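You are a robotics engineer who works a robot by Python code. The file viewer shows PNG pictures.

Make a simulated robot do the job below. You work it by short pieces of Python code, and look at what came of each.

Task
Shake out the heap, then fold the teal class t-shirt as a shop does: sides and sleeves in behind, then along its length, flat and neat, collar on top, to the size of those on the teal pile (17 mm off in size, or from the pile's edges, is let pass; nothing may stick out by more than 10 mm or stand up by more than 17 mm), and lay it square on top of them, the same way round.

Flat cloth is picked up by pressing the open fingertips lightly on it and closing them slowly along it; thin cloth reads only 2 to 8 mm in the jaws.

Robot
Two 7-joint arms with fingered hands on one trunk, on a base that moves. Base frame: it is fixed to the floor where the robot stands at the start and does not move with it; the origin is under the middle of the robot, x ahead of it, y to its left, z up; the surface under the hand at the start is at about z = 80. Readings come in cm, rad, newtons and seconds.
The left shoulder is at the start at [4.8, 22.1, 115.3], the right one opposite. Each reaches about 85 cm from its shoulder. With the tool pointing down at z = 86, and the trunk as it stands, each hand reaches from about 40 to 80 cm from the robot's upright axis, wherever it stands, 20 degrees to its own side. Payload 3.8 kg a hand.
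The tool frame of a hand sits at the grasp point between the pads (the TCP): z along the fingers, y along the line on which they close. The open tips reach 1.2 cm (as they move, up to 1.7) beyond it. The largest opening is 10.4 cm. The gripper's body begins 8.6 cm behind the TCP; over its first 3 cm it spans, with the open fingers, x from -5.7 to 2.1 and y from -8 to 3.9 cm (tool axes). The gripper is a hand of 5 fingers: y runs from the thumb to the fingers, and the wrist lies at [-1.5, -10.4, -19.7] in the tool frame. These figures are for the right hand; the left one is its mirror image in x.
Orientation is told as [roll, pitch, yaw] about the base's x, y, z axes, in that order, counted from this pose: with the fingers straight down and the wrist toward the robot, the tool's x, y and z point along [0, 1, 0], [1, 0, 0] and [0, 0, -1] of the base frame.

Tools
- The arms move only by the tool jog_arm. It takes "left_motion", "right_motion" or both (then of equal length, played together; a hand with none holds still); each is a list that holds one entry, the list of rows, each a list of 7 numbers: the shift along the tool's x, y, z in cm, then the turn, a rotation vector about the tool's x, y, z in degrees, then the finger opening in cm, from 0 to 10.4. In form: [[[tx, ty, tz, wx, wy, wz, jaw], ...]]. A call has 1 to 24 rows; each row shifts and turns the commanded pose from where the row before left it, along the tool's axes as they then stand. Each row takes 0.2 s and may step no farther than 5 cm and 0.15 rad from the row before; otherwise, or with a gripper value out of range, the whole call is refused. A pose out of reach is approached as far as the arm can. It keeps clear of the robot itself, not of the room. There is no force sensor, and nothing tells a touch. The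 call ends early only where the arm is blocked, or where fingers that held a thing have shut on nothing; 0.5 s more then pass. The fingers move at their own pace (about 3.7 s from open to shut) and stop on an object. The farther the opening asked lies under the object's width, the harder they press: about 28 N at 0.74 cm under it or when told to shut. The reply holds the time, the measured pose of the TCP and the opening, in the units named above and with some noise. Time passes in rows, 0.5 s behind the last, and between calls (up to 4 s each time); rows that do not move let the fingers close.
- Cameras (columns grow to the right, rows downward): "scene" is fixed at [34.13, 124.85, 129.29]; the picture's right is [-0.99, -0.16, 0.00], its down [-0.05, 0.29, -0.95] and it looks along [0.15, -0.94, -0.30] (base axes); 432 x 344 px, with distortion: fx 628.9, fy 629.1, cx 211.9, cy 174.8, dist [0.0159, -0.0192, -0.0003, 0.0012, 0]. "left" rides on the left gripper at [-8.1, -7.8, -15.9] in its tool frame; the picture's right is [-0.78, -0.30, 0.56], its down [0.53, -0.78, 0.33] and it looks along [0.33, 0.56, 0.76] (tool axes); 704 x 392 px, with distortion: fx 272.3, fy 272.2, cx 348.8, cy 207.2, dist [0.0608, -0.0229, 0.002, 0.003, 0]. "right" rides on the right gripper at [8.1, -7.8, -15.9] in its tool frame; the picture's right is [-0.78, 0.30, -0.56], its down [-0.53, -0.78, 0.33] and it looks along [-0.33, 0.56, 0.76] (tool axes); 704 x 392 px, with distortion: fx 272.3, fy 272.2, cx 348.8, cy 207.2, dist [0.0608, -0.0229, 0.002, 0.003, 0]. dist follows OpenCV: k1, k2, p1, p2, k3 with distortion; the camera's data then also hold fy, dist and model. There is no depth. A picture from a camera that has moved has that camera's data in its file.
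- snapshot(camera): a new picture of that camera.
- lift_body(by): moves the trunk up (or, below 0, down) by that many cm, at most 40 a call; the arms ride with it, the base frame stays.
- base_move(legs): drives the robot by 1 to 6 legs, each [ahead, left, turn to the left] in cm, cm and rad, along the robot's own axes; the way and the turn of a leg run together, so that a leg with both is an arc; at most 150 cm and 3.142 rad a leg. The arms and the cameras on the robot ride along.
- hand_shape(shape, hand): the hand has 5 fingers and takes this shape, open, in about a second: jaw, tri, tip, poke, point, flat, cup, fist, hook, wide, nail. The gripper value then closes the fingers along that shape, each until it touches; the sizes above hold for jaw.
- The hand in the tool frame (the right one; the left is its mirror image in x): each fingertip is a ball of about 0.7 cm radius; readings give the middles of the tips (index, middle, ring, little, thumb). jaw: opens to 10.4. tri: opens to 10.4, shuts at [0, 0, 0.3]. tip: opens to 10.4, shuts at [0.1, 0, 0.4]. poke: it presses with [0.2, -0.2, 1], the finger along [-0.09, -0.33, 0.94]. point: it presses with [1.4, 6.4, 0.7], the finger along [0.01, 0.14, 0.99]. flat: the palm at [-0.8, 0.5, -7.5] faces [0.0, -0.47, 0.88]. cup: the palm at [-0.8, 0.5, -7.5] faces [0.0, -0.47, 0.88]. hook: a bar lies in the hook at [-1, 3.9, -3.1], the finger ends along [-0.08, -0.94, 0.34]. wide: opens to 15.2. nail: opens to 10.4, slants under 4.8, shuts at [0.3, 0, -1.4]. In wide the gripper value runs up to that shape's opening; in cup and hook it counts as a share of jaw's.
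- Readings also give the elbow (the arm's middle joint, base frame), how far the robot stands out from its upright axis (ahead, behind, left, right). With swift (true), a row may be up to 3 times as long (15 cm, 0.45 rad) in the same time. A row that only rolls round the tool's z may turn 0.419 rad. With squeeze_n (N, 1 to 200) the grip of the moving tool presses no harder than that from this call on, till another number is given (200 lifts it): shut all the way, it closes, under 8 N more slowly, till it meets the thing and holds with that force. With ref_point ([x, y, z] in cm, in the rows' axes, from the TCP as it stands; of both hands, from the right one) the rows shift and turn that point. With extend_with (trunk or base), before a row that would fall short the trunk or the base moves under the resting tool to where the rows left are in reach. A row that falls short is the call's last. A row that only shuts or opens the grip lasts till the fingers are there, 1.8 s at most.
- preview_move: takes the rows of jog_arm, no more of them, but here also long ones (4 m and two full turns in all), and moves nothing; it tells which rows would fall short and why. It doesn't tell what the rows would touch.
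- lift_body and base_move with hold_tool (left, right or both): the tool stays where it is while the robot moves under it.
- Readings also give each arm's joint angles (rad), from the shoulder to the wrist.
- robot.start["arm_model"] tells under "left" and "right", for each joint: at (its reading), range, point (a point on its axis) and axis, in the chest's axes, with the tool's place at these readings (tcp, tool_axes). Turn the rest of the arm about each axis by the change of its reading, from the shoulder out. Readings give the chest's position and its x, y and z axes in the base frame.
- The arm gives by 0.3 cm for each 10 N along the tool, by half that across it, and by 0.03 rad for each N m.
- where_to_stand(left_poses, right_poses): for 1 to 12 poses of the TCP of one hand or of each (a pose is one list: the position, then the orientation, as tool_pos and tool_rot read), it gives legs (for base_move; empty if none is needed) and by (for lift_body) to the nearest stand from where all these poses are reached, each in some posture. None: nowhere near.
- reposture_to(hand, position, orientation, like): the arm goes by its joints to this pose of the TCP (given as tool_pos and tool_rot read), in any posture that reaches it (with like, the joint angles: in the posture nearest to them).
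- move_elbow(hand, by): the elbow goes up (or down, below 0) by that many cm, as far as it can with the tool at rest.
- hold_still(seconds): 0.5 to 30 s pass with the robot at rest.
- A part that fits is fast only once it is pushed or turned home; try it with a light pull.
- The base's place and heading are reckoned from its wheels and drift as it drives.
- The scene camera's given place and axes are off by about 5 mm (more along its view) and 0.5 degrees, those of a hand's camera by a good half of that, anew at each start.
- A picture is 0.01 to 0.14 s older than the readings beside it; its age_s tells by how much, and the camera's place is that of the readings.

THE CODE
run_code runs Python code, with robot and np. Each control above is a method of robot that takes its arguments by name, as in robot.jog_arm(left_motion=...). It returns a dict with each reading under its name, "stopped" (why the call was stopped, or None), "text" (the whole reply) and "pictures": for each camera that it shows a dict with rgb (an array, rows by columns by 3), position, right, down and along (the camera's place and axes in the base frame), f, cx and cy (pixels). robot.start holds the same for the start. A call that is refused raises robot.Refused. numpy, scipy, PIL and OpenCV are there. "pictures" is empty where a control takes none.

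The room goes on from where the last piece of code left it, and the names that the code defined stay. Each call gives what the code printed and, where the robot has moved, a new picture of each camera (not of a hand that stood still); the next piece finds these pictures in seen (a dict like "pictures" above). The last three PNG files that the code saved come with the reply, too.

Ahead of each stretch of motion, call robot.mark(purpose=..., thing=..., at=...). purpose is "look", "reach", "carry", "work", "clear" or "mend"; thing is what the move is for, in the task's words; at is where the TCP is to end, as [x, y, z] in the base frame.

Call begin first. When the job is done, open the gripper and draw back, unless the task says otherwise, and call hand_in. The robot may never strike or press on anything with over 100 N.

Request:
begin()

```text
The code runs in /workdir/runs/start0.
clock: 0.0
left_tool_pos: [37.4, 44.51, 104.32]
left_tool_rot: [-0.005, -0.005, -0.005]
left_opening: 10.37
left_shape: jaw
left_fingertips: [[-0.61, 5.8, 0.27], [1.11, 5.91, 0.39], [2.82, 6.0, 0.02], [4.3, 5.74, -1.84], [-0.06, -5.92, 0.17]]
left_joint angles: [-0.18, 1.014, 0.951, 2.194, 1.278, -1.677, 0.147]
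left_elbow: [2.41, 48.2, 102.08]
right_tool_pos: [57.35, 1.24, 111.45]
right_tool_rot: [0.002, 0.0, -0.002]
right_opening: 10.37
right_shape: jaw
right_fingertips: [[0.6, 5.76, 0.35], [-1.17, 5.86, 0.33], [-2.81, 5.82, 0.04], [-4.24, 5.71, -1.9], [-0.02, -5.91, 0.31]]
right_joint angles: [1.808, 0.291, -1.239, 1.473, -2.103, 1.66, -2.07]
right_elbow: [33.41, -27.79, 119.3]
trunk travel left (down, up): [-23.1, 22.5]
robot x, y, heading: [-0.21, 0.21, 0.002]
stands out: [65.0, 32.0, 55.0, 35.0]
chest position: [0.92, 0.01, 115.85]
chest axes: [[0.991, -0.0001, -0.134], [0.0001, 1.0, -0.0001], [0.134, 0.0001, 0.991]]
at 0 s; pictures: scene, right, left
```

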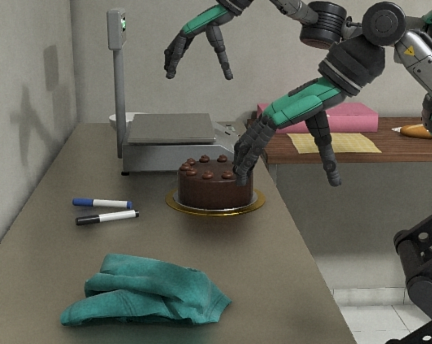

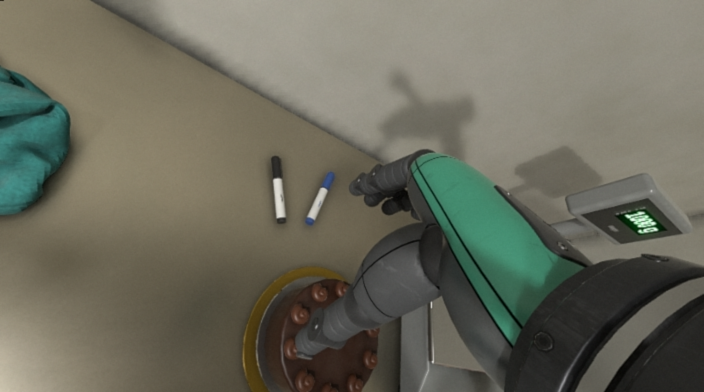

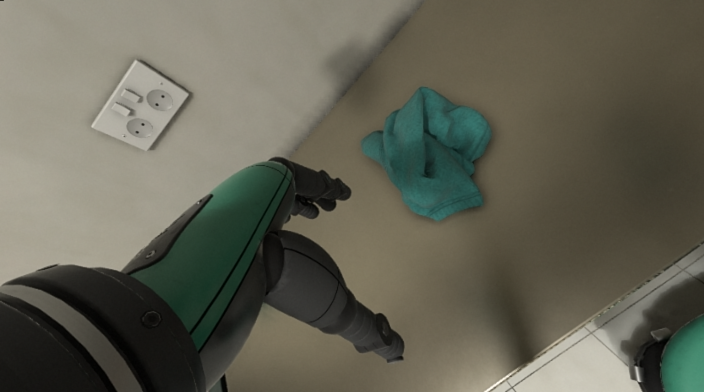

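```python
import json, cv2
from PIL import Image
s=robot.start
for k,v in s.items():
    if k=='pictures':
        for c,p in v.items():
            print(c,{kk:(vv if kk!='rgb' else vv.shape) for kk,vv in p.items()})
    else: print(k,v)
for c,p in s['pictures'].items():
    Image.fromarray(p['rgb']).resize((p['rgb'].shape[1]*3 if c=='scene' else p['rgb'].shape[1]*2,p['rgb'].shape[0]*3 if c=='scene' else p['rgb'].shape[0]*2),Image.LANCZOS).save(f'{c}0.png')
```

```text
stopped None
text clock: 0.0
left_tool_pos: [37.4, 44.51, 104.32]
left_tool_rot: [-0.005, -0.005, -0.005]
left_opening: 10.37
left_shape: jaw
left_fingertips: [[-0.61, 5.8, 0.27], [1.11, 5.91, 0.39], [2.82, 6.0, 0.02], [4.3, 5.74, -1.84], [-0.06, -5.92, 0.17]]
left_joint angles: [-0.18, 1.014, 0.951, 2.194, 1.278, -1.677, 0.147]
left_elbow: [2.41, 48.2, 102.08]
right_tool_pos: [57.35, 1.24, 111.45]
right_tool_rot: [0.002, 0.0, -0.002]
right_opening: 10.37
right_shape: jaw
right_fingertips: [[0.6, 5.76, 0.35], [-1.17, 5.86, 0.33], [-2.81, 5.82, 0.04], [-4.24, 5.71, -1.9], [-0.02, -5.91, 0.31]]
right_joint angles: [1.808, 0.291, -1.239, 1.473, -2.103, 1.66, -2.07]
right_elbow: [33.41, -27.79, 119.3]
trunk travel left (down, up): [-23.1, 22.5]
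robot x, y, heading: [-0.21, 0.21, 0.002]
stands out: [65.0, 32.0, 55.0, 35.0]
chest position: [0.92, 0.01, 115.85]
chest axes: [[0.991, -0.0001, -0.134], [0.0001, 1.0, -0.0001], [0.134, 0.0001, 0.991]]
clock 0.0
left_tool_pos [37.4, 44.51, 104.32]
left_tool_rot [-0.005, -0.005, -0.005]
left_opening 10.37
left_shape jaw
left_fingertips [[-0.61, 5.8, 0.27], [1.11, 5.91, 0.39], [2.82, 6.0, 0.02], [4.3, 5.74, -1.84], [-0.06, -5.92, 0.17]]
left_joint angles [-0.18, 1.014, 0.951, 2.194, 1.278, -1.677, 0.147]
left_elbow [2.41, 48.2, 102.08]
right_tool_pos [57.35, 1.24, 111.45]
right_tool_rot [0.002, 0.0, -0.002]
right_opening 10.37
right_shape jaw
right_fingertips [[0.6, 5.76, 0.35], [-1.17, 5.86, 0.33], [-2.81, 5.82, 0.04], [-4.24, 5.71, -1.9], [-0.02, -5.91, 0.31]]
right_joint angles [1.808, 0.291, -1.239, 1.473, -2.103, 1.66, -2.07]
right_elbow [33.41, -27.79, 119.3]
trunk travel left (down, up) [-23.1, 22.5]
robot x, y, heading [-0.21, 0.21, 0.002]
stands out [65.0, 32.0, 55.0, 35.0]
chest position [0.92, 0.01, 115.85]
chest axes [[0.991, -0.0001, -0.134], [0.0001, 1.0, -0.0001], [0.134, 0.0001, 0.991]]
scene {'position': array([ 34.13, 124.85, 129.29]), 'right': array([-0.9871, -0.1601,  0.    ]), 'down': array([-0.0477,  0.2942, -0.9546]), 'along': array([ 0.1528, -0.9422, -0.298 ]), 'f': 628.9, 'cx': 211.9, 'cy': 174.8, 'fy': 629.1, 'dist': array([ 0.0159, -0.0192, -0.0003,  0.0012,  0.    ]), 'model': 'radial', 'age_s': 0.034, 'rgb': (344, 432, 3)}
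right {'position': array([ 49.52,   9.38, 127.36]), 'right': array([ 0.2946, -0.7792,  0.5533]), 'down': array([-0.7782, -0.5316, -0.3344]), 'along': array([ 0.5547, -0.3321, -0.7629]), 'f': 272.3, 'cx': 348.8, 'cy': 207.2, 'fy': 272.2, 'dist': array([ 0.0608, -0.0229,  0.002 ,  0.003 ,  0.    ]), 'model': 'radial', 'age_s': 0.026, 'rgb': (392, 704, 3)}
left {'position': array([ 29.48,  36.53, 120.33]), 'right': array([-0.2984, -0.7761, -0.5556]), 'down': array([-0.7719,  0.5385, -0.3378]), 'along': array([ 0.5614,  0.3281, -0.7597]), 'f': 272.3, 'cx': 348.8, 'cy': 207.2, 'fy': 272.2, 'dist': array([ 0.0608, -0.0229,  0.002 ,  0.003 ,  0.    ]), 'model': 'radial', 'age_s': 0.016, 'rgb': (392, 704, 3)}
arm_model {'left': {'at': [-0.17977, 1.01404, 0.95033, 2.19353, 1.27828, -1.67639, 0.14696], 'range': [[-1.15192, 2.96706], [-0.40143, 2.56563], [-2.56563, 2.56563], [0.03491, 2.51327], [-2.86234, 2.86234], [-2.00713, 2.00713], [-3.00197, 3.00197]], 'point': [[3.97, 15.19, 0.02], [3.97, 22.1, 0.03], [3.14, 29.53, -4.53], [3.27, 48.16, -13.45], [10.75, 49.41, -5.62], [24.57, 46.15, 11.58], [28.46, 46.11, 7.69]], 'axis': [[0.0, -1.0, -0.0001], [0.9839, 0.0, -0.1785], [0.0943, -0.849, 0.5199], [0.7125, -0.3072, -0.6309], [-0.6198, 0.146, -0.771], [-0.1096, -0.989, -0.0992], [-0.7074, 0.0074, 0.7068]], 'slides': [False, False, False, False, False, False, False], 'tcp': [37.66, 44.49, -6.49], 'tool_axes': [[0.0061, 1.0, -0.0044], [0.9902, -0.0055, 0.1396], [0.1395, -0.0052, -0.9902]]}, 'right': {'at': [1.80781, 0.29164, -1.23953, 1.47323, -2.10365, 1.65894, -2.06961], 'range': [[-1.15192, 2.96706], [-0.40143, 2.56563], [-2.56563, 2.56563], [0.03491, 2.51327], [-2.86234, 2.86234], [-2.00713, 2.00713], [-3.00197, 3.00197]], 'point': [[3.97, -15.22, 0.02], [3.97, -22.12, 0.02], [12.13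, -24.64, 1.99], [31.71, -27.84, 7.71], [37.31, -19.78, 12.47], [43.5, -0.3, 21.39], [47.37, -0.3, 17.49]], 'axis': [[0.0, -1.0, -0.0001], [0.2349, 0.0001, -0.972], [0.931, -0.2876, 0.225], [-0.3131, -0.3116, 0.8971], [0.2776, 0.8734, 0.4002], [-0.6233, 0.4807, -0.6168], [0.7038, 0.0011, -0.7104]], 'slides': [False, False, False, False, False, False, False], 'tcp': [56.51, 1.23, 3.26], 'tool_axes': [[0.0012, 1.0, 0.0027], [0.9909, -0.0016, 0.1345], [0.1345, 0.0025, -0.9909]]}}
at 0 s; pictures: scene0.png, right0.png, left0.png
```

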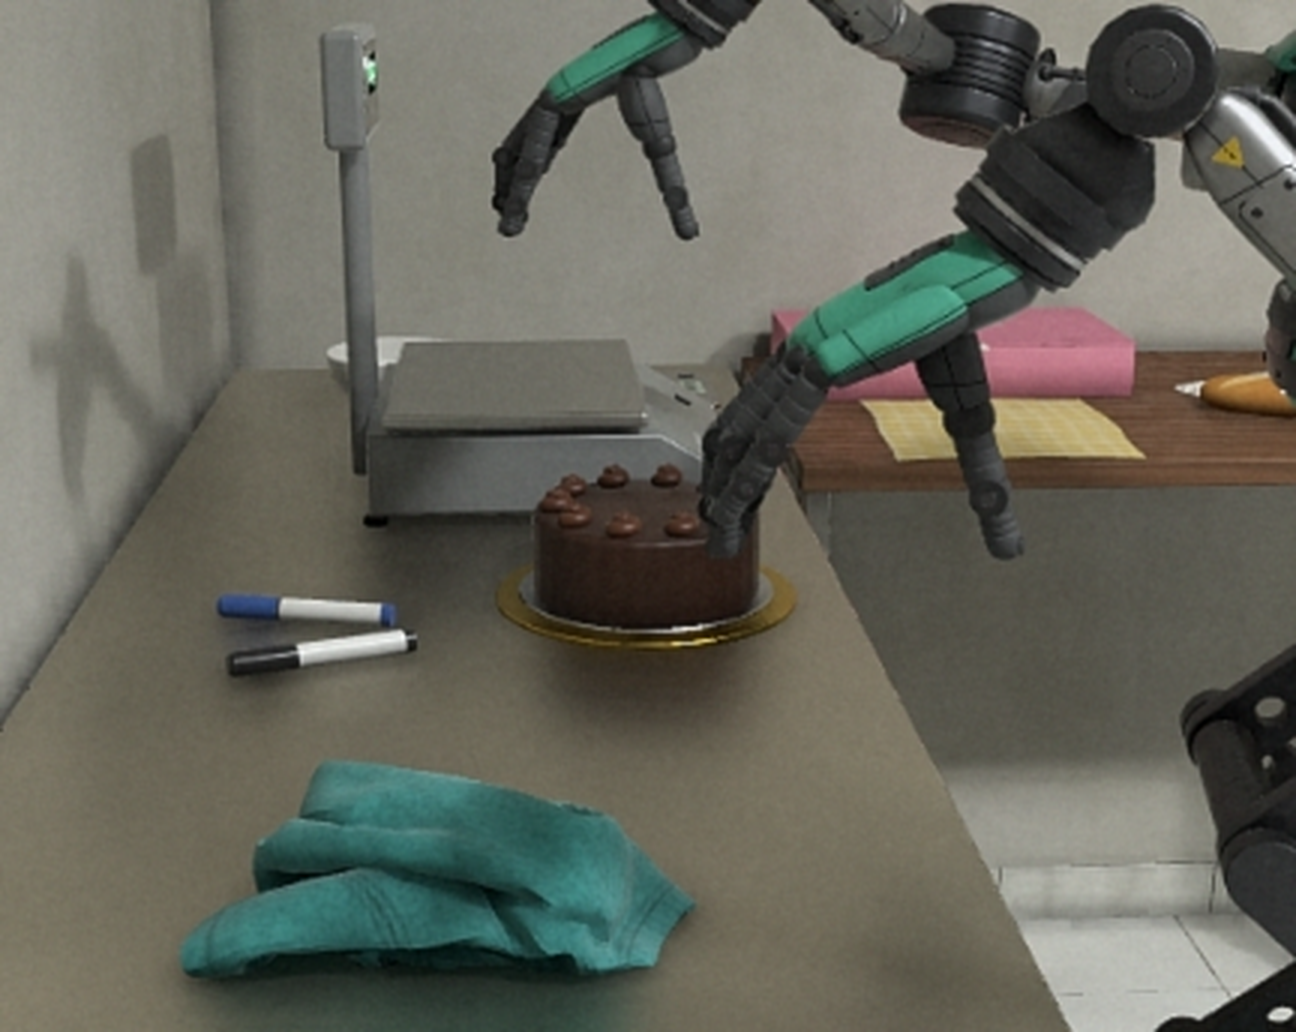

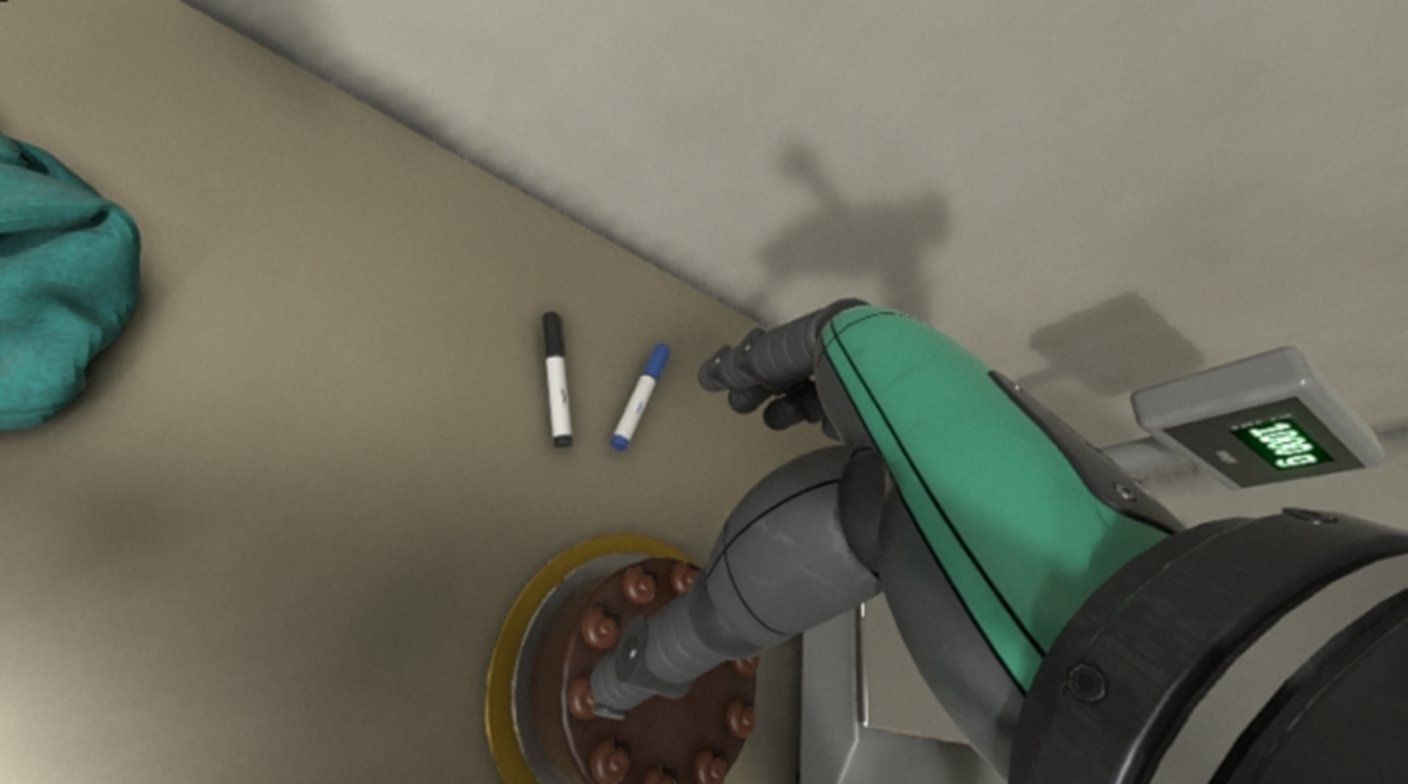

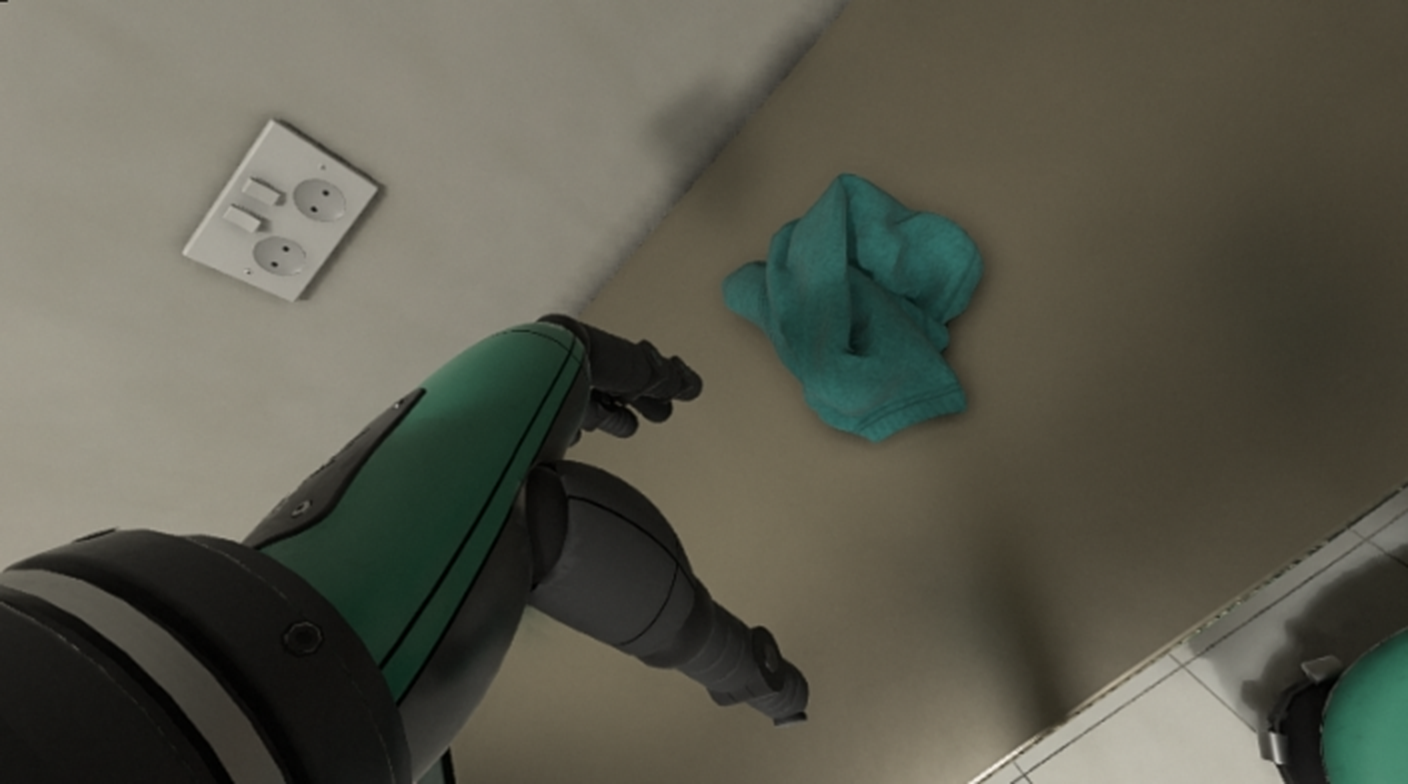

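```python
from scipy.spatial.transform import Rotation as Rot
from PIL import ImageDraw
def camK(p): return np.array([[p['f'],0,p['cx']],[0,p.get('fy',p['f']),p['cy']],[0,0,1.]])
def camR(p):
    M=np.array([p['right'],p['down'],p['along']],float)
    u,_,vt=np.linalg.svd(M); return u@vt
def proj(p,P):
    P=np.atleast_2d(np.array(P,float)); C=(P-p['position'])@camR(p).T
    z=np.maximum(C[:,2],1e-6); x=C[:,0]/z; y=C[:,1]/z
    k1,k2,p1,p2,k3=p['dist']; r2=x*x+y*y
    rad=1+k1*r2+k2*r2*r2+k3*r2**3
    xd=x*rad+2*p1*x*y+p2*(r2+2*x*x); yd=y*rad+p1*(r2+2*y*y)+2*p2*x*y
    uv=np.stack([p['f']*xd+p['cx'],p.get('fy',p['f'])*yd+p['cy']],1)
    uv[(C[:,2]<1)|(r2>3.2)]=-1000
    return uv
def ray(p,u,v):
    n=cv2.undistortPointsIter(np.array([[[u,v]]],float),camK(p),np.array(p['dist'],float),None,None,(3,100,1e-9))[0,0]
    d=camR(p).T@np.array([n[0],n[1],1.]); return d/np.linalg.norm(d)
def onz(p,u,v,z=80.):
    d=ray(p,u,v); return p['position']+d*(z-p['position'][2])/d[2]
def tri(obs):
    A=np.zeros((3,3));b=np.zeros(3)
    for p,u,v in obs:
        d=ray(p,u,v);M=np.eye(3)-np.outer(d,d);A+=M;b+=M@p['position']
    X=np.linalg.solve(A,b)
    return X,[float(np.linalg.norm(np.cross(X-p['position'],ray(p,u,v)))) for p,u,v in obs]
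def ortho(p,x0,x1,y0,y1,z=80.,s=8,grid=10,gain=1.0):
    # image: up = +x, left = +y
    H=int((x1-x0)*s);W=int((y1-y0)*s)
    X,Y=np.meshgrid(x1-(np.arange(H)+.5)/s,y1-(np.arange(W)+.5)/s,indexing='ij')
    uv=proj(p,np.stack([X.ravel(),Y.ravel(),np.full(X.size,z)],1)).astype(np.float32)
    im=cv2.remap(p['rgb'],uv[:,0].reshape(H,W),uv[:,1].reshape(H,W),cv2.INTER_CUBIC)
    im=np.clip(im.astype(float)*gain,0,255).astype(np.uint8)
    if grid:
        ov=im.copy()
        for x in np.arange(np.ceil(x0/grid)*grid,x1,grid):
            r=int((x1-x)*s);cv2.line(ov,(0,r),(W,r),(255,255,0),1)
        for y in np.arange(np.ceil(y0/grid)*grid,y1,grid):
            c=int((y1-y)*s);cv2.line(ov,(c,0),(c,H),(255,255,0),1)
        im=cv2.addWeighted(im,.75,ov,.25,0)
        for x in np.arange(np.ceil(x0/grid)*grid,x1,grid):
            cv2.putText(im,f'x{x:.0f}',(2,int((x1-x)*s)-2),0,.4,(255,255,0),1)
        for y in np.arange(np.ceil(y0/grid)*grid,y1,grid):
            cv2.putText(im,f'y{y:.0f}',(int((y1-y)*s)+2,12),0,.4,(255,255,0),1)
    return im
def save(n,im): Image.fromarray(im).save(n+'.png')
P0=s['pictures']
for c in P0: save('o'+c,ortho(P0[c],10,100,-40,120,s=7,gain=1.3))
```

```text
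at 0 s; pictures: oscene.png, oright.png, oleft.png
```

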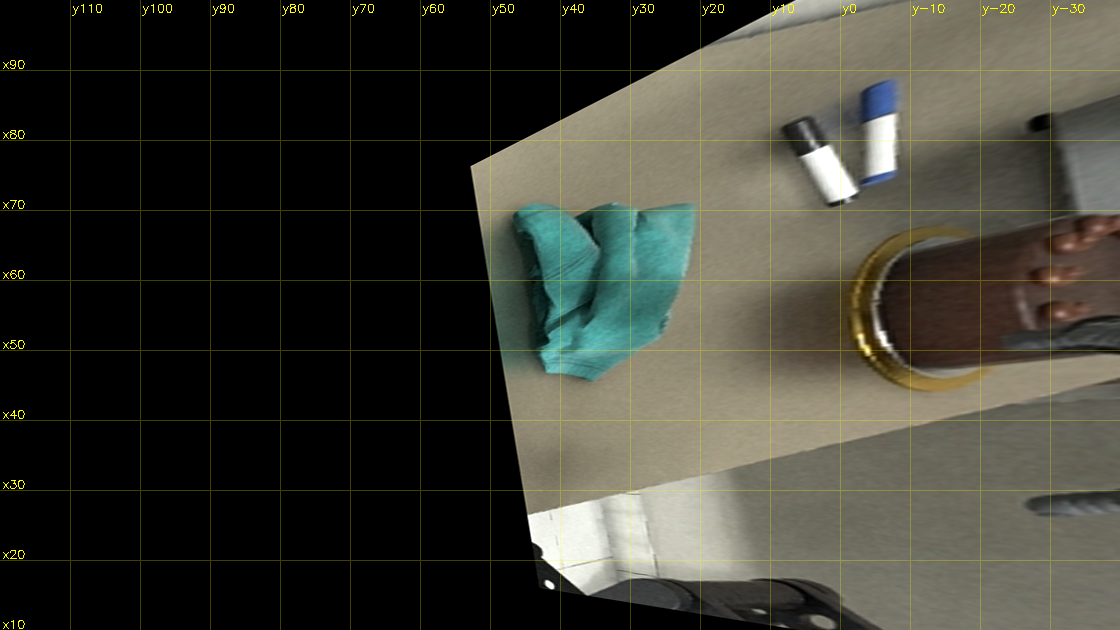

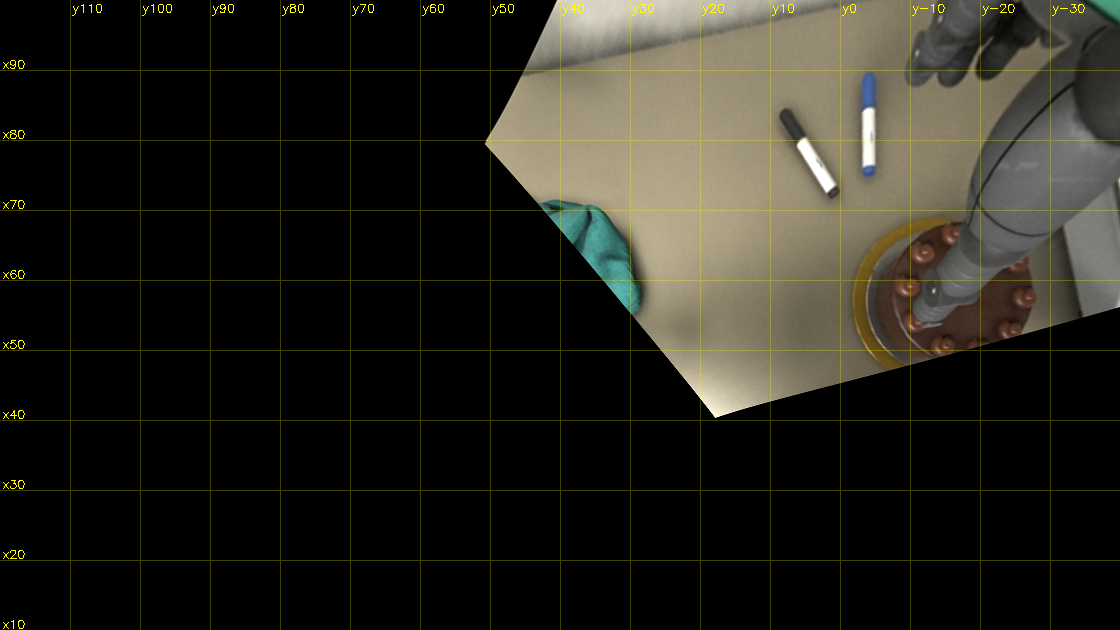

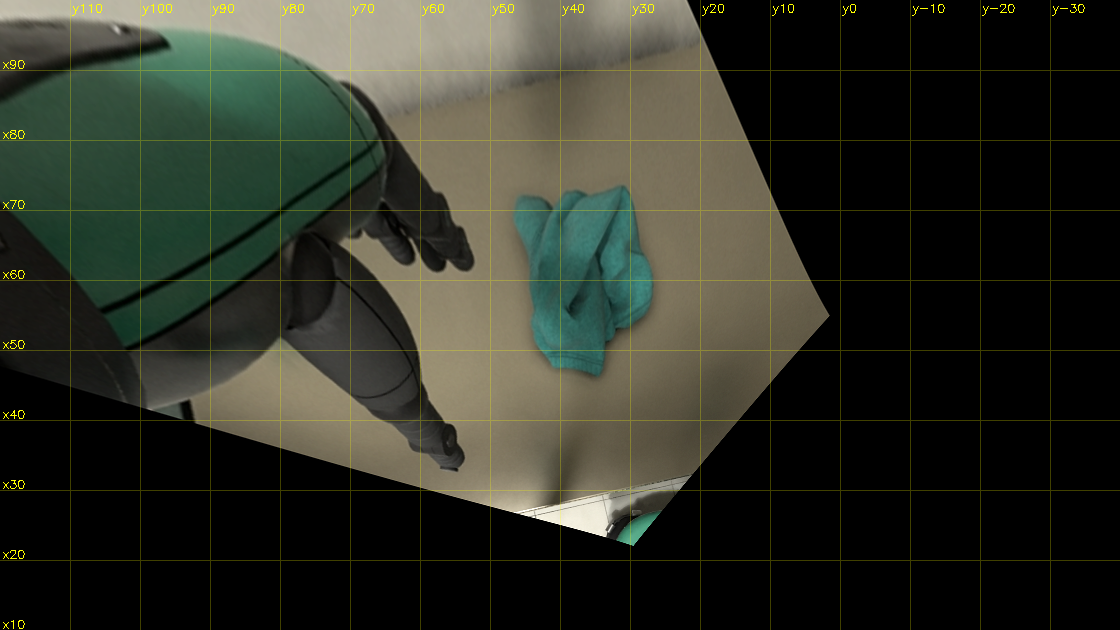

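```python
pl,pr,ps=P0['left'],P0['right'],P0['scene']
def crop(p,u0,v0,u1,v1,k=4,gain=1.):
    im=p['rgb'][v0:v1,u0:u1]
    im=cv2.resize(im,None,fx=k,fy=k,interpolation=cv2.INTER_CUBIC)
    return np.clip(im*float(gain),0,255).astype(np.uint8)
for nm,p,pts in [('L front',pl,[(485,391),(703,241)]),('L back',pl,[(423,0),(295,151)]),('R back',pr,[(90,0),(380,160)]),('S front',ps,[(276,187),(356,343)]),('S back',ps,[(0,244),(78,124)])]:
    Q=np.array([onz(p,*q) for q in pts]); d=Q[1]-Q[0]
    print(nm,Q.round(1).tolist(),np.degrees(np.arctan(-d[0]/d[1])))
print(tri([(pr,276,157),(ps,76,221)]),tri([(pr,281,222),(ps,139,214)]),tri([(pr,331,173),(ps,73,202)]))
print(tri([(pl,483,205),(ps,231,302)]),tri([(pl,438,221),(ps,218,322)]))
save('a',crop(pl,160,300,300,392,6,1.5))
save('b',crop(pl,340,70,510,240,6,1.6))
```

```text
L front [[26.7, 46.4, 80.0], [32.3, 21.1, 80.0]] 12.29861860087901
L back [[94.4, 19.5, 80.0], [83.6, 62.2, 80.0]] 14.21428353161778
R back [[89.1, 45.5, 80.0], [102.9, -14.9, 80.0]] 12.848542309684222
S front [[42.1, -23.5, 80.0], [26.5, 44.6, 80.0]] 12.916478597636717
S back [[92.8, 20.1, 80.0], [116.0, -83.0, 80.0]] 12.624085528916574
(array([82.52887917,  7.89002271, 81.04333984]), [0.6302876801108057, 0.6302876801108015]) (array([71.04014548,  0.85257648, 80.6114944 ]), [0.7632708116794977, 0.7632708116795083]) (array([87.64212725, -3.72857052, 80.8534139 ]), [0.5952653239972965, 0.595265323997282])
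(array([45.97273956, 34.48175734, 79.46053625]), [0.3439637537124682, 0.3439637537124848]) (array([47.18458502, 40.95564899, 79.50804811]), [0.4267171259661837, 0.4267171259661922])
at 0 s; pictures: a.png, b.png
```

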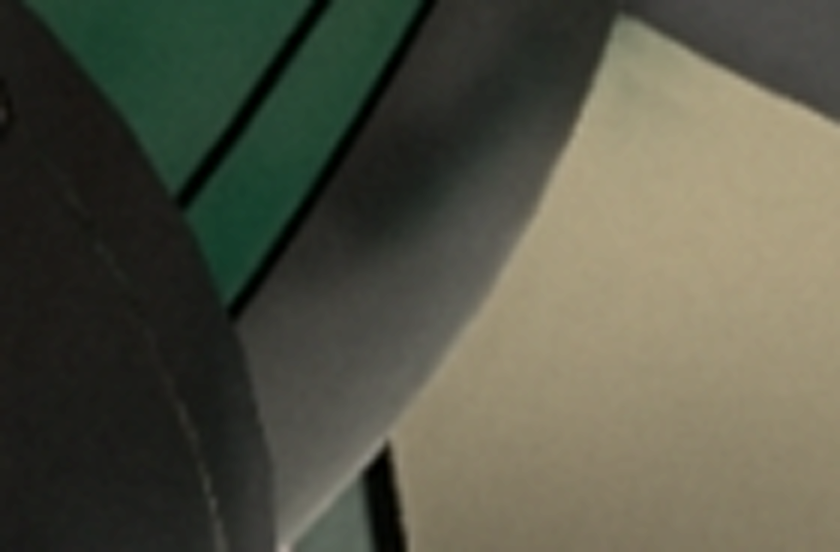

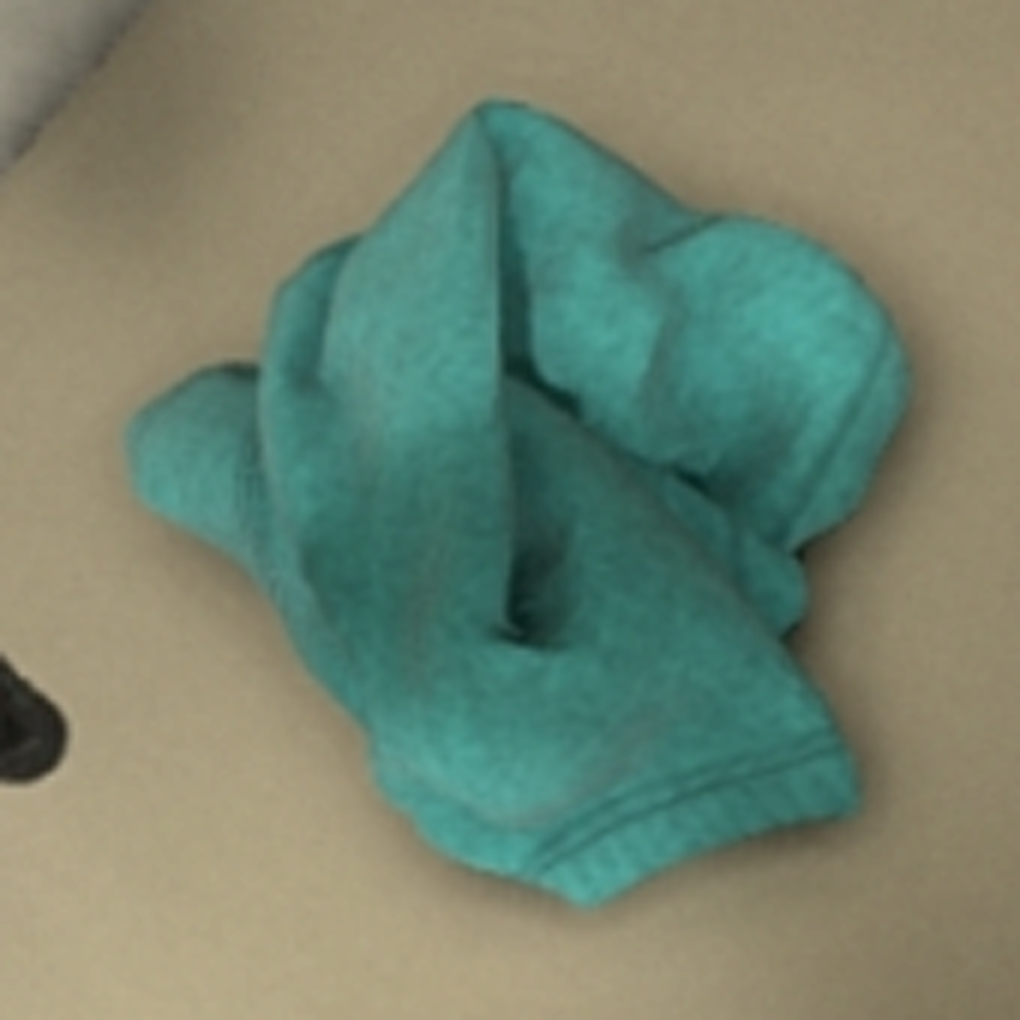

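```python
TH=0.2234
Tm=Rot.from_euler('z',-TH).as_matrix()   # base -> table frame (u,v,z)
R0=np.array([[0,1,0],[1,0,0],[0,0,-1.]])
def toT(p): return Tm@np.array(p,float)
def toB(p): return Tm.T@np.array(p,float)
def camT(p):
    q=dict(p)
    for k in ('position','right','down','along'): q[k]=Tm@np.array(p[k],float)
    return q
ST=dict(robot.start)
def upd(r):
    global ST
    for k,v in r.items():
        if k not in('pictures','text'): ST[k]=v
    return r
def pose(h):
    return toT(ST[h+'_tool_pos']), Tm@Rot.from_euler('xyz',ST[h+'_tool_rot']).as_matrix()@R0
def ori(yaw=0,pitch=0,roll=0):  # degrees, table frame
    return Rot.from_euler('xyz',[roll,pitch,yaw],degrees=True).as_matrix()@R0
def eul(R): return Rot.from_matrix(R@R0.T).as_euler('xyz',degrees=True)
def status():
    for h in('left','right'):
        p,R=pose(h); print(h,p.round(2),'rpy',eul(R).round(1),'open',ST[h+'_opening'],'elbow',toT(ST[h+'_elbow']).round(0),'q',ST[h+'_joint angles'])
    b=ST['robot x, y, heading']; print('base',toT([b[0],b[1],0])[:2].round(1),round(b[2]-TH,3),'chest',toT(ST['chest position']).round(1),'t',ST['clock'],'stopped',ST.get('stopped'))
def leg_to(u,v,head=0.):
    b=ST['robot x, y, heading']; d=toB([u,v,0])[:2]-np.array(b[:2]); th=TH+head-b[2]
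    a=b[2]+th/2; c,s_=np.cos(a),np.sin(a); k=1 if abs(th)<1e-6 else (th/2)/np.sin(th/2)
    return [float(k*(c*d[0]+s_*d[1])),float(k*(-s_*d[0]+c*d[1])),float(th)]
def mark(purpose,thing,at): robot.mark(purpose=purpose,thing=thing,at=[float(x) for x in toB(at)])
PICS={}
def snap(tag,cams=('left','right','scene')):
    out={}
    for c in cams:
        out[c]=camT(robot.snapshot(camera=c)['pictures'][c])
    PICS[tag]=out; return out
PICS['start']={c:camT(p) for c,p in P0.items()}
lg=leg_to(-1,30); print(lg)
mark('reach','heap',[36.5,74.5,104.3])
r=upd(robot.base_move(legs=[lg])); print(r['text']); status()
```

```text
[-4.131482493304378, 29.533895059976743, 0.22139999999999999]
clock: 2.6
left_tool_pos: [18.72, 81.35, 104.41]
left_tool_rot: [-0.005, -0.005, 0.227]
left_opening: 10.37
left_shape: jaw
left_fingertips: [[-0.61, 5.8, 0.27], [1.11, 5.91, 0.39], [2.82, 6.0, 0.02], [4.3, 5.74, -1.84], [-0.06, -5.92, 0.17]]
left_joint angles: [-0.18, 1.014, 0.949, 2.192, 1.279, -1.676, 0.147]
left_elbow: [-16.21, 76.89, 102.11]
right_tool_pos: [48.12, 43.83, 111.47]
right_tool_rot: [0.003, 0.0, 0.231]
right_opening: 10.37
right_shape: jaw
right_fingertips: [[0.6, 5.76, 0.35], [-1.17, 5.86, 0.33], [-2.81, 5.82, 0.04], [-4.24, 5.71, -1.9], [-0.02, -5.91, 0.31]]
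right_joint angles: [1.808, 0.291, -1.239, 1.473, -2.103, 1.66, -2.07]
right_elbow: [31.5, 10.11, 119.3]
trunk travel left (down, up): [-23.1, 22.5]
robot x, y, heading: [-7.81, 29.51, 0.231]
stands out: [65.0, 35.0, 55.0, 35.0]
chest position: [-6.49, 29.58, 115.86]
chest axes: [[0.9642, 0.2289, -0.134], [-0.2308, 0.973, 0.0013], [0.1307, 0.0296, 0.991]]
left [ 36.28  75.18 104.41] rpy [-0.3 -0.3  0.2] open 10.37 elbow [  1.  79. 102.] q [-0.18, 1.014, 0.949, 2.192, 1.279, -1.676, 0.147]
right [ 56.63  32.08 111.47] rpy [0.2 0.  0.4] open 10.37 elbow [ 33.   3. 119.] q [1.808, 0.291, -1.239, 1.473, -2.103, 1.66, -2.07]
base [-1.1 30.5] 0.008 chest [  0.2  30.3 115.9] t 2.6 stopped None
at 3 s; pictures: scene, right, left
```

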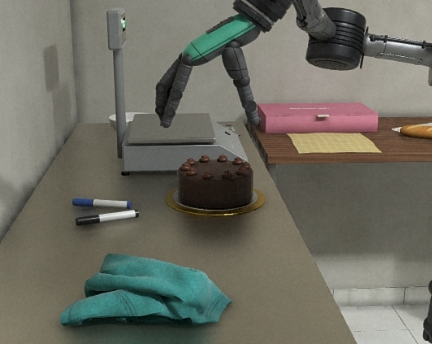

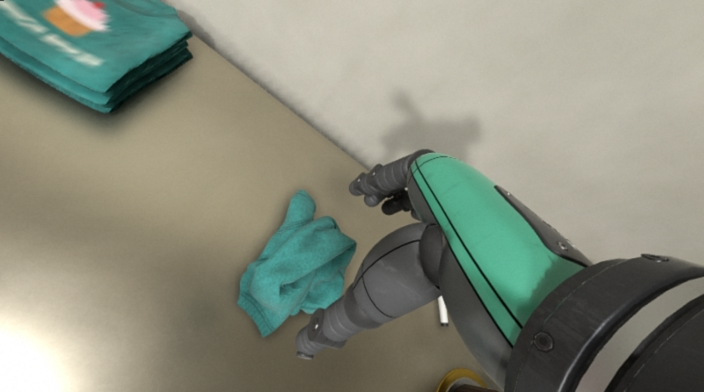

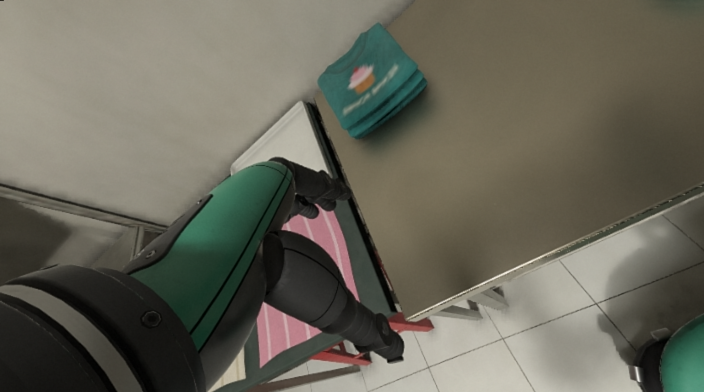

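```python
A=snap('s1')
save('a',ortho(A['left'],25,105,-10,105,s=10,gain=1.4))
save('b',ortho(A['right'],25,105,-10,105,s=10,gain=1.2))
im1=crop(A['left'],300,10,450,160,6,1.6); im2=crop(A['right'],0,0,210,150,6,1.4)
save('c',np.hstack([im1,im2]))
```

```text
at 3 s; pictures: a.png, b.png
```

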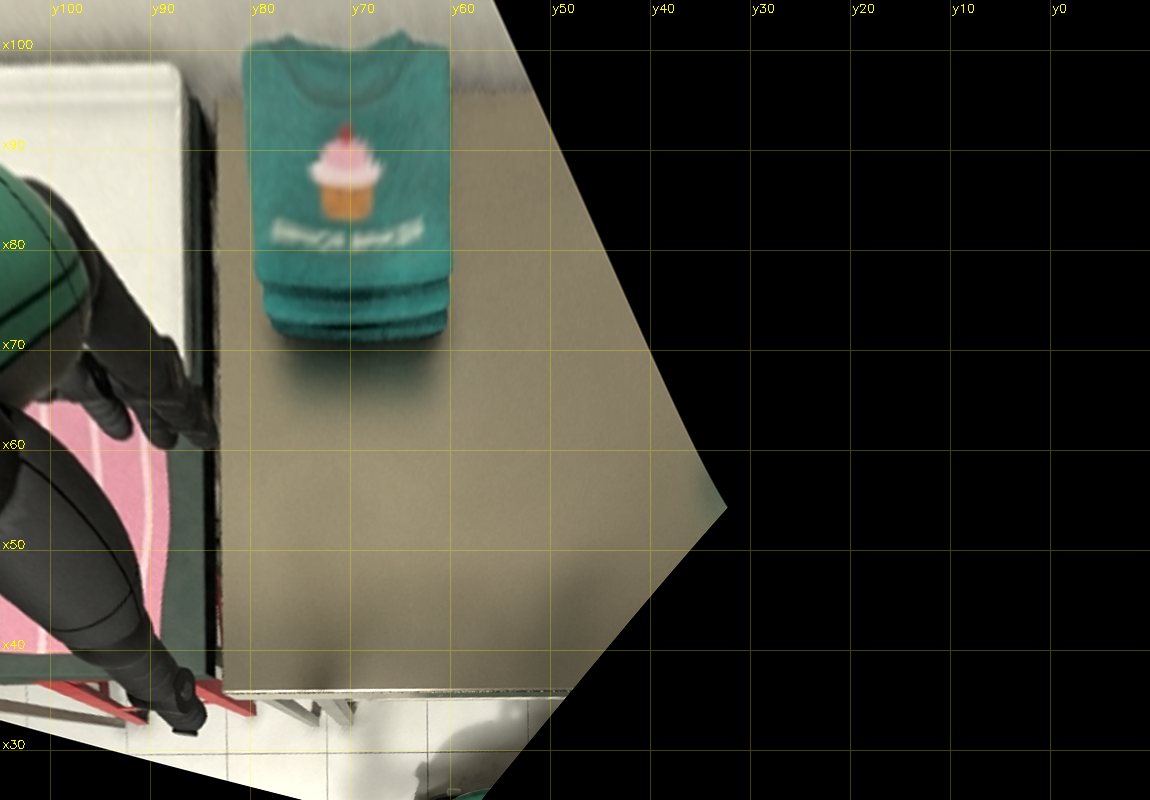

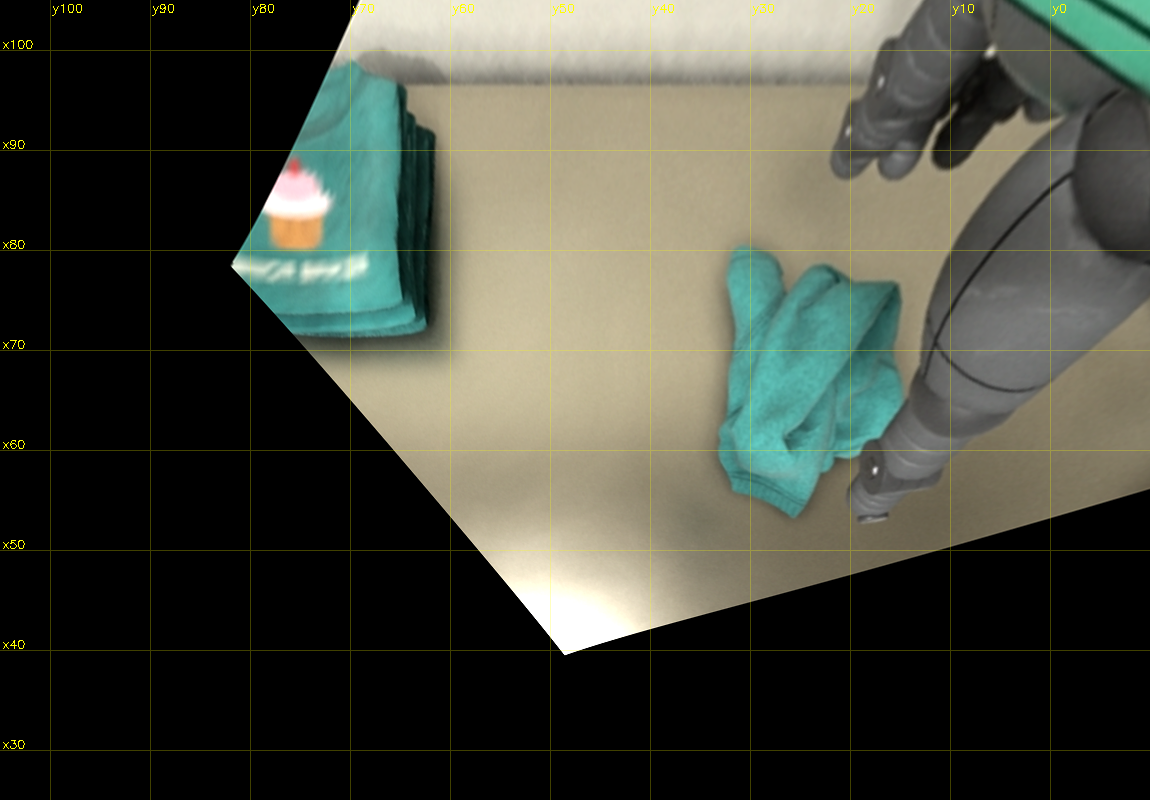

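View /workdir/runs/start0/c.png

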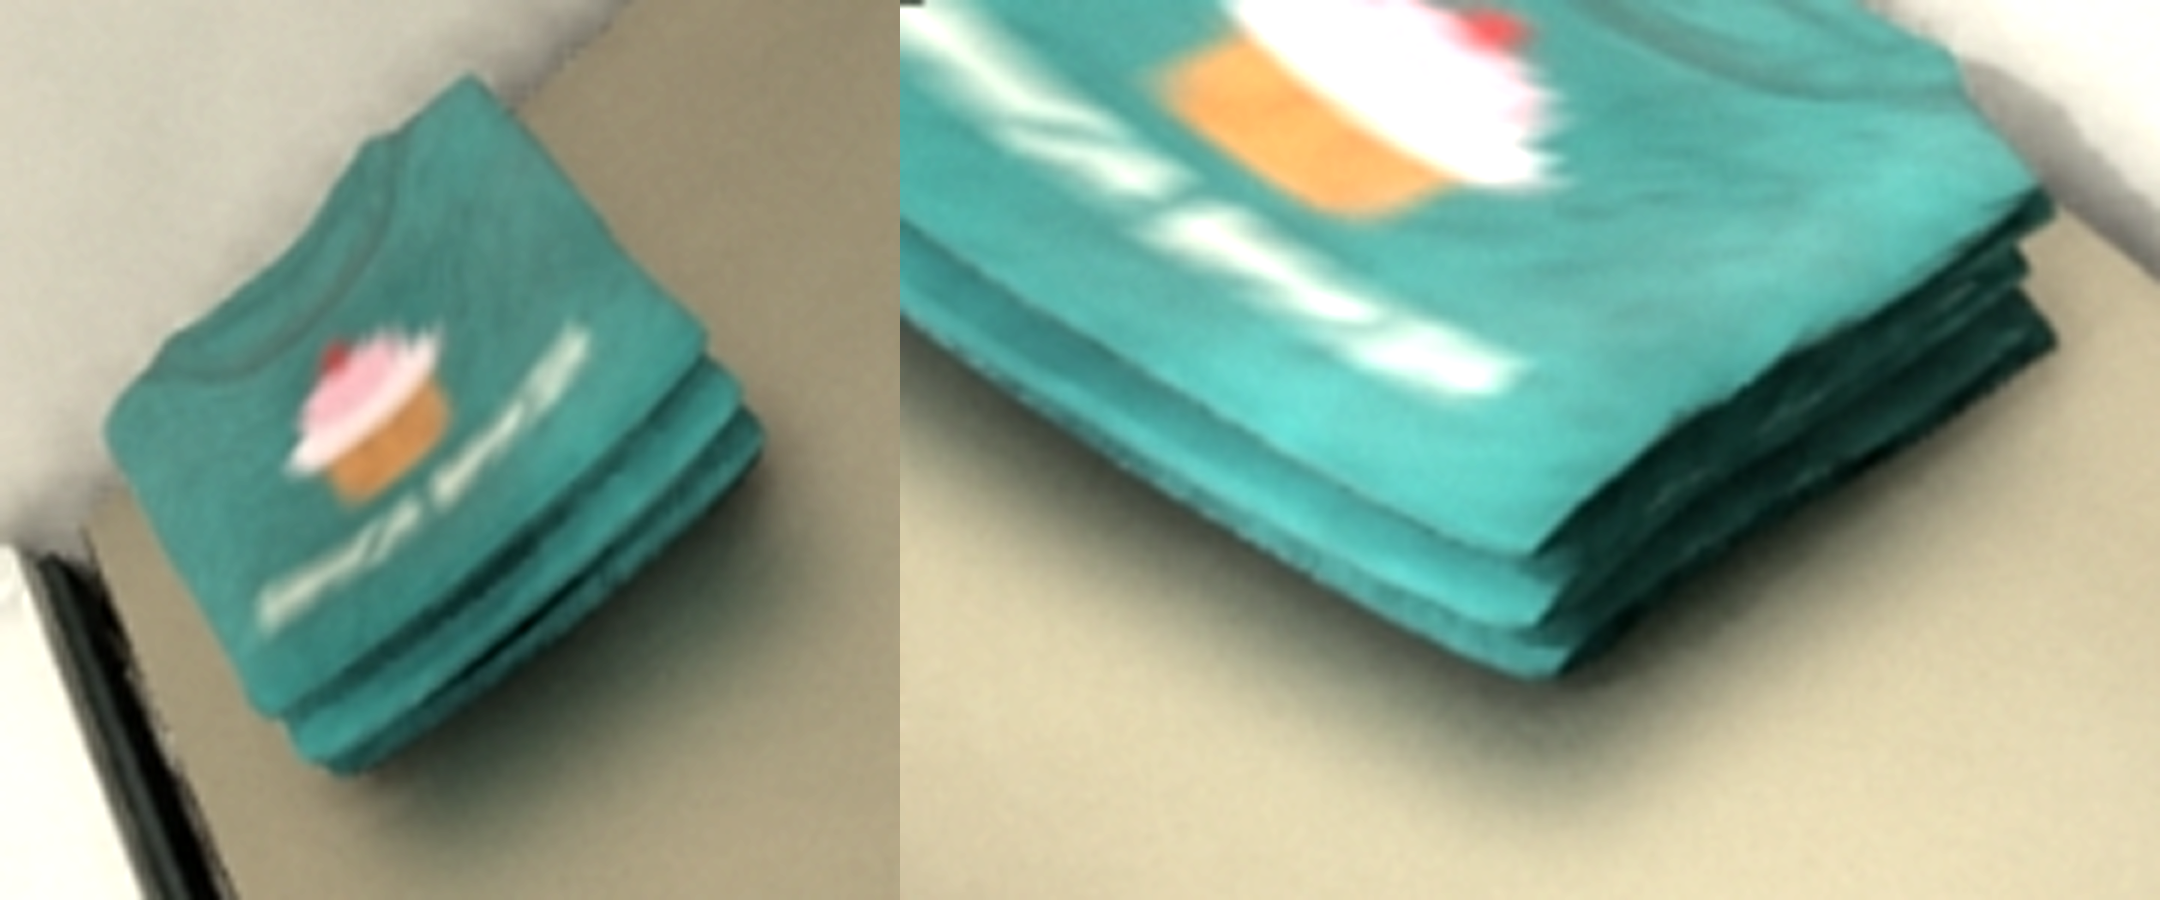

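```python
L,R_=A['left'],A['right']
o=-0.42
for a,b in [((378.3,22.5),(190,30.8)),((417.8,66.3),(105.8,92)),((355.8,69.5),(99.2,5.3))]:
    print(tri([(L,a[0]+o,a[1]+o),(R_,b[0]+o,b[1]+o)]))
for z in (84,84.5):
    print(z,[onz(L,a[0]+o,a[1]+o,z)[:2].round(1).tolist() for a in [(378.3,22.5),(417.8,66.3),(343.7,128.7),(317.5,81.3)]])
save('a',np.hstack([ortho(L,64,100,52,88,z=84.3,s=22,grid=5,gain=1.5),ortho(R_,64,100,52,88,z=84.3,s=22,grid=5,gain=1.2)]))
L0=PICS['start']['left']
save('b',np.hstack([ortho(L0,48,86,6,44,z=81.5,s=20,grid=5,gain=1.7),ortho(R_,48,86,6,44,z=81.5,s=20,grid=5,gain=1.3)]))
save('c',crop(A['scene'],50,240,250,344,7,1.5))
```

```text
(array([89.63583644, 61.45679463, 86.33695009]), [0.5071273395897377, 0.5071273395897361])
(array([71.32398064, 61.14548769, 85.91120263]), [0.5753581739210607, 0.5753581739210596])
(array([82.40262106, 70.14971289, 86.41844343]), [0.5231460628449175, 0.5231460628449183])
84 [[92.9, 60.9], [72.9, 60.5], [72.6, 78.1], [92.5, 79.2]]
84.5 [[92.0, 61.0], [72.3, 60.6], [72.0, 77.9], [91.7, 79.1]]
at 3 s; pictures: a.png, b.png, c.png
```

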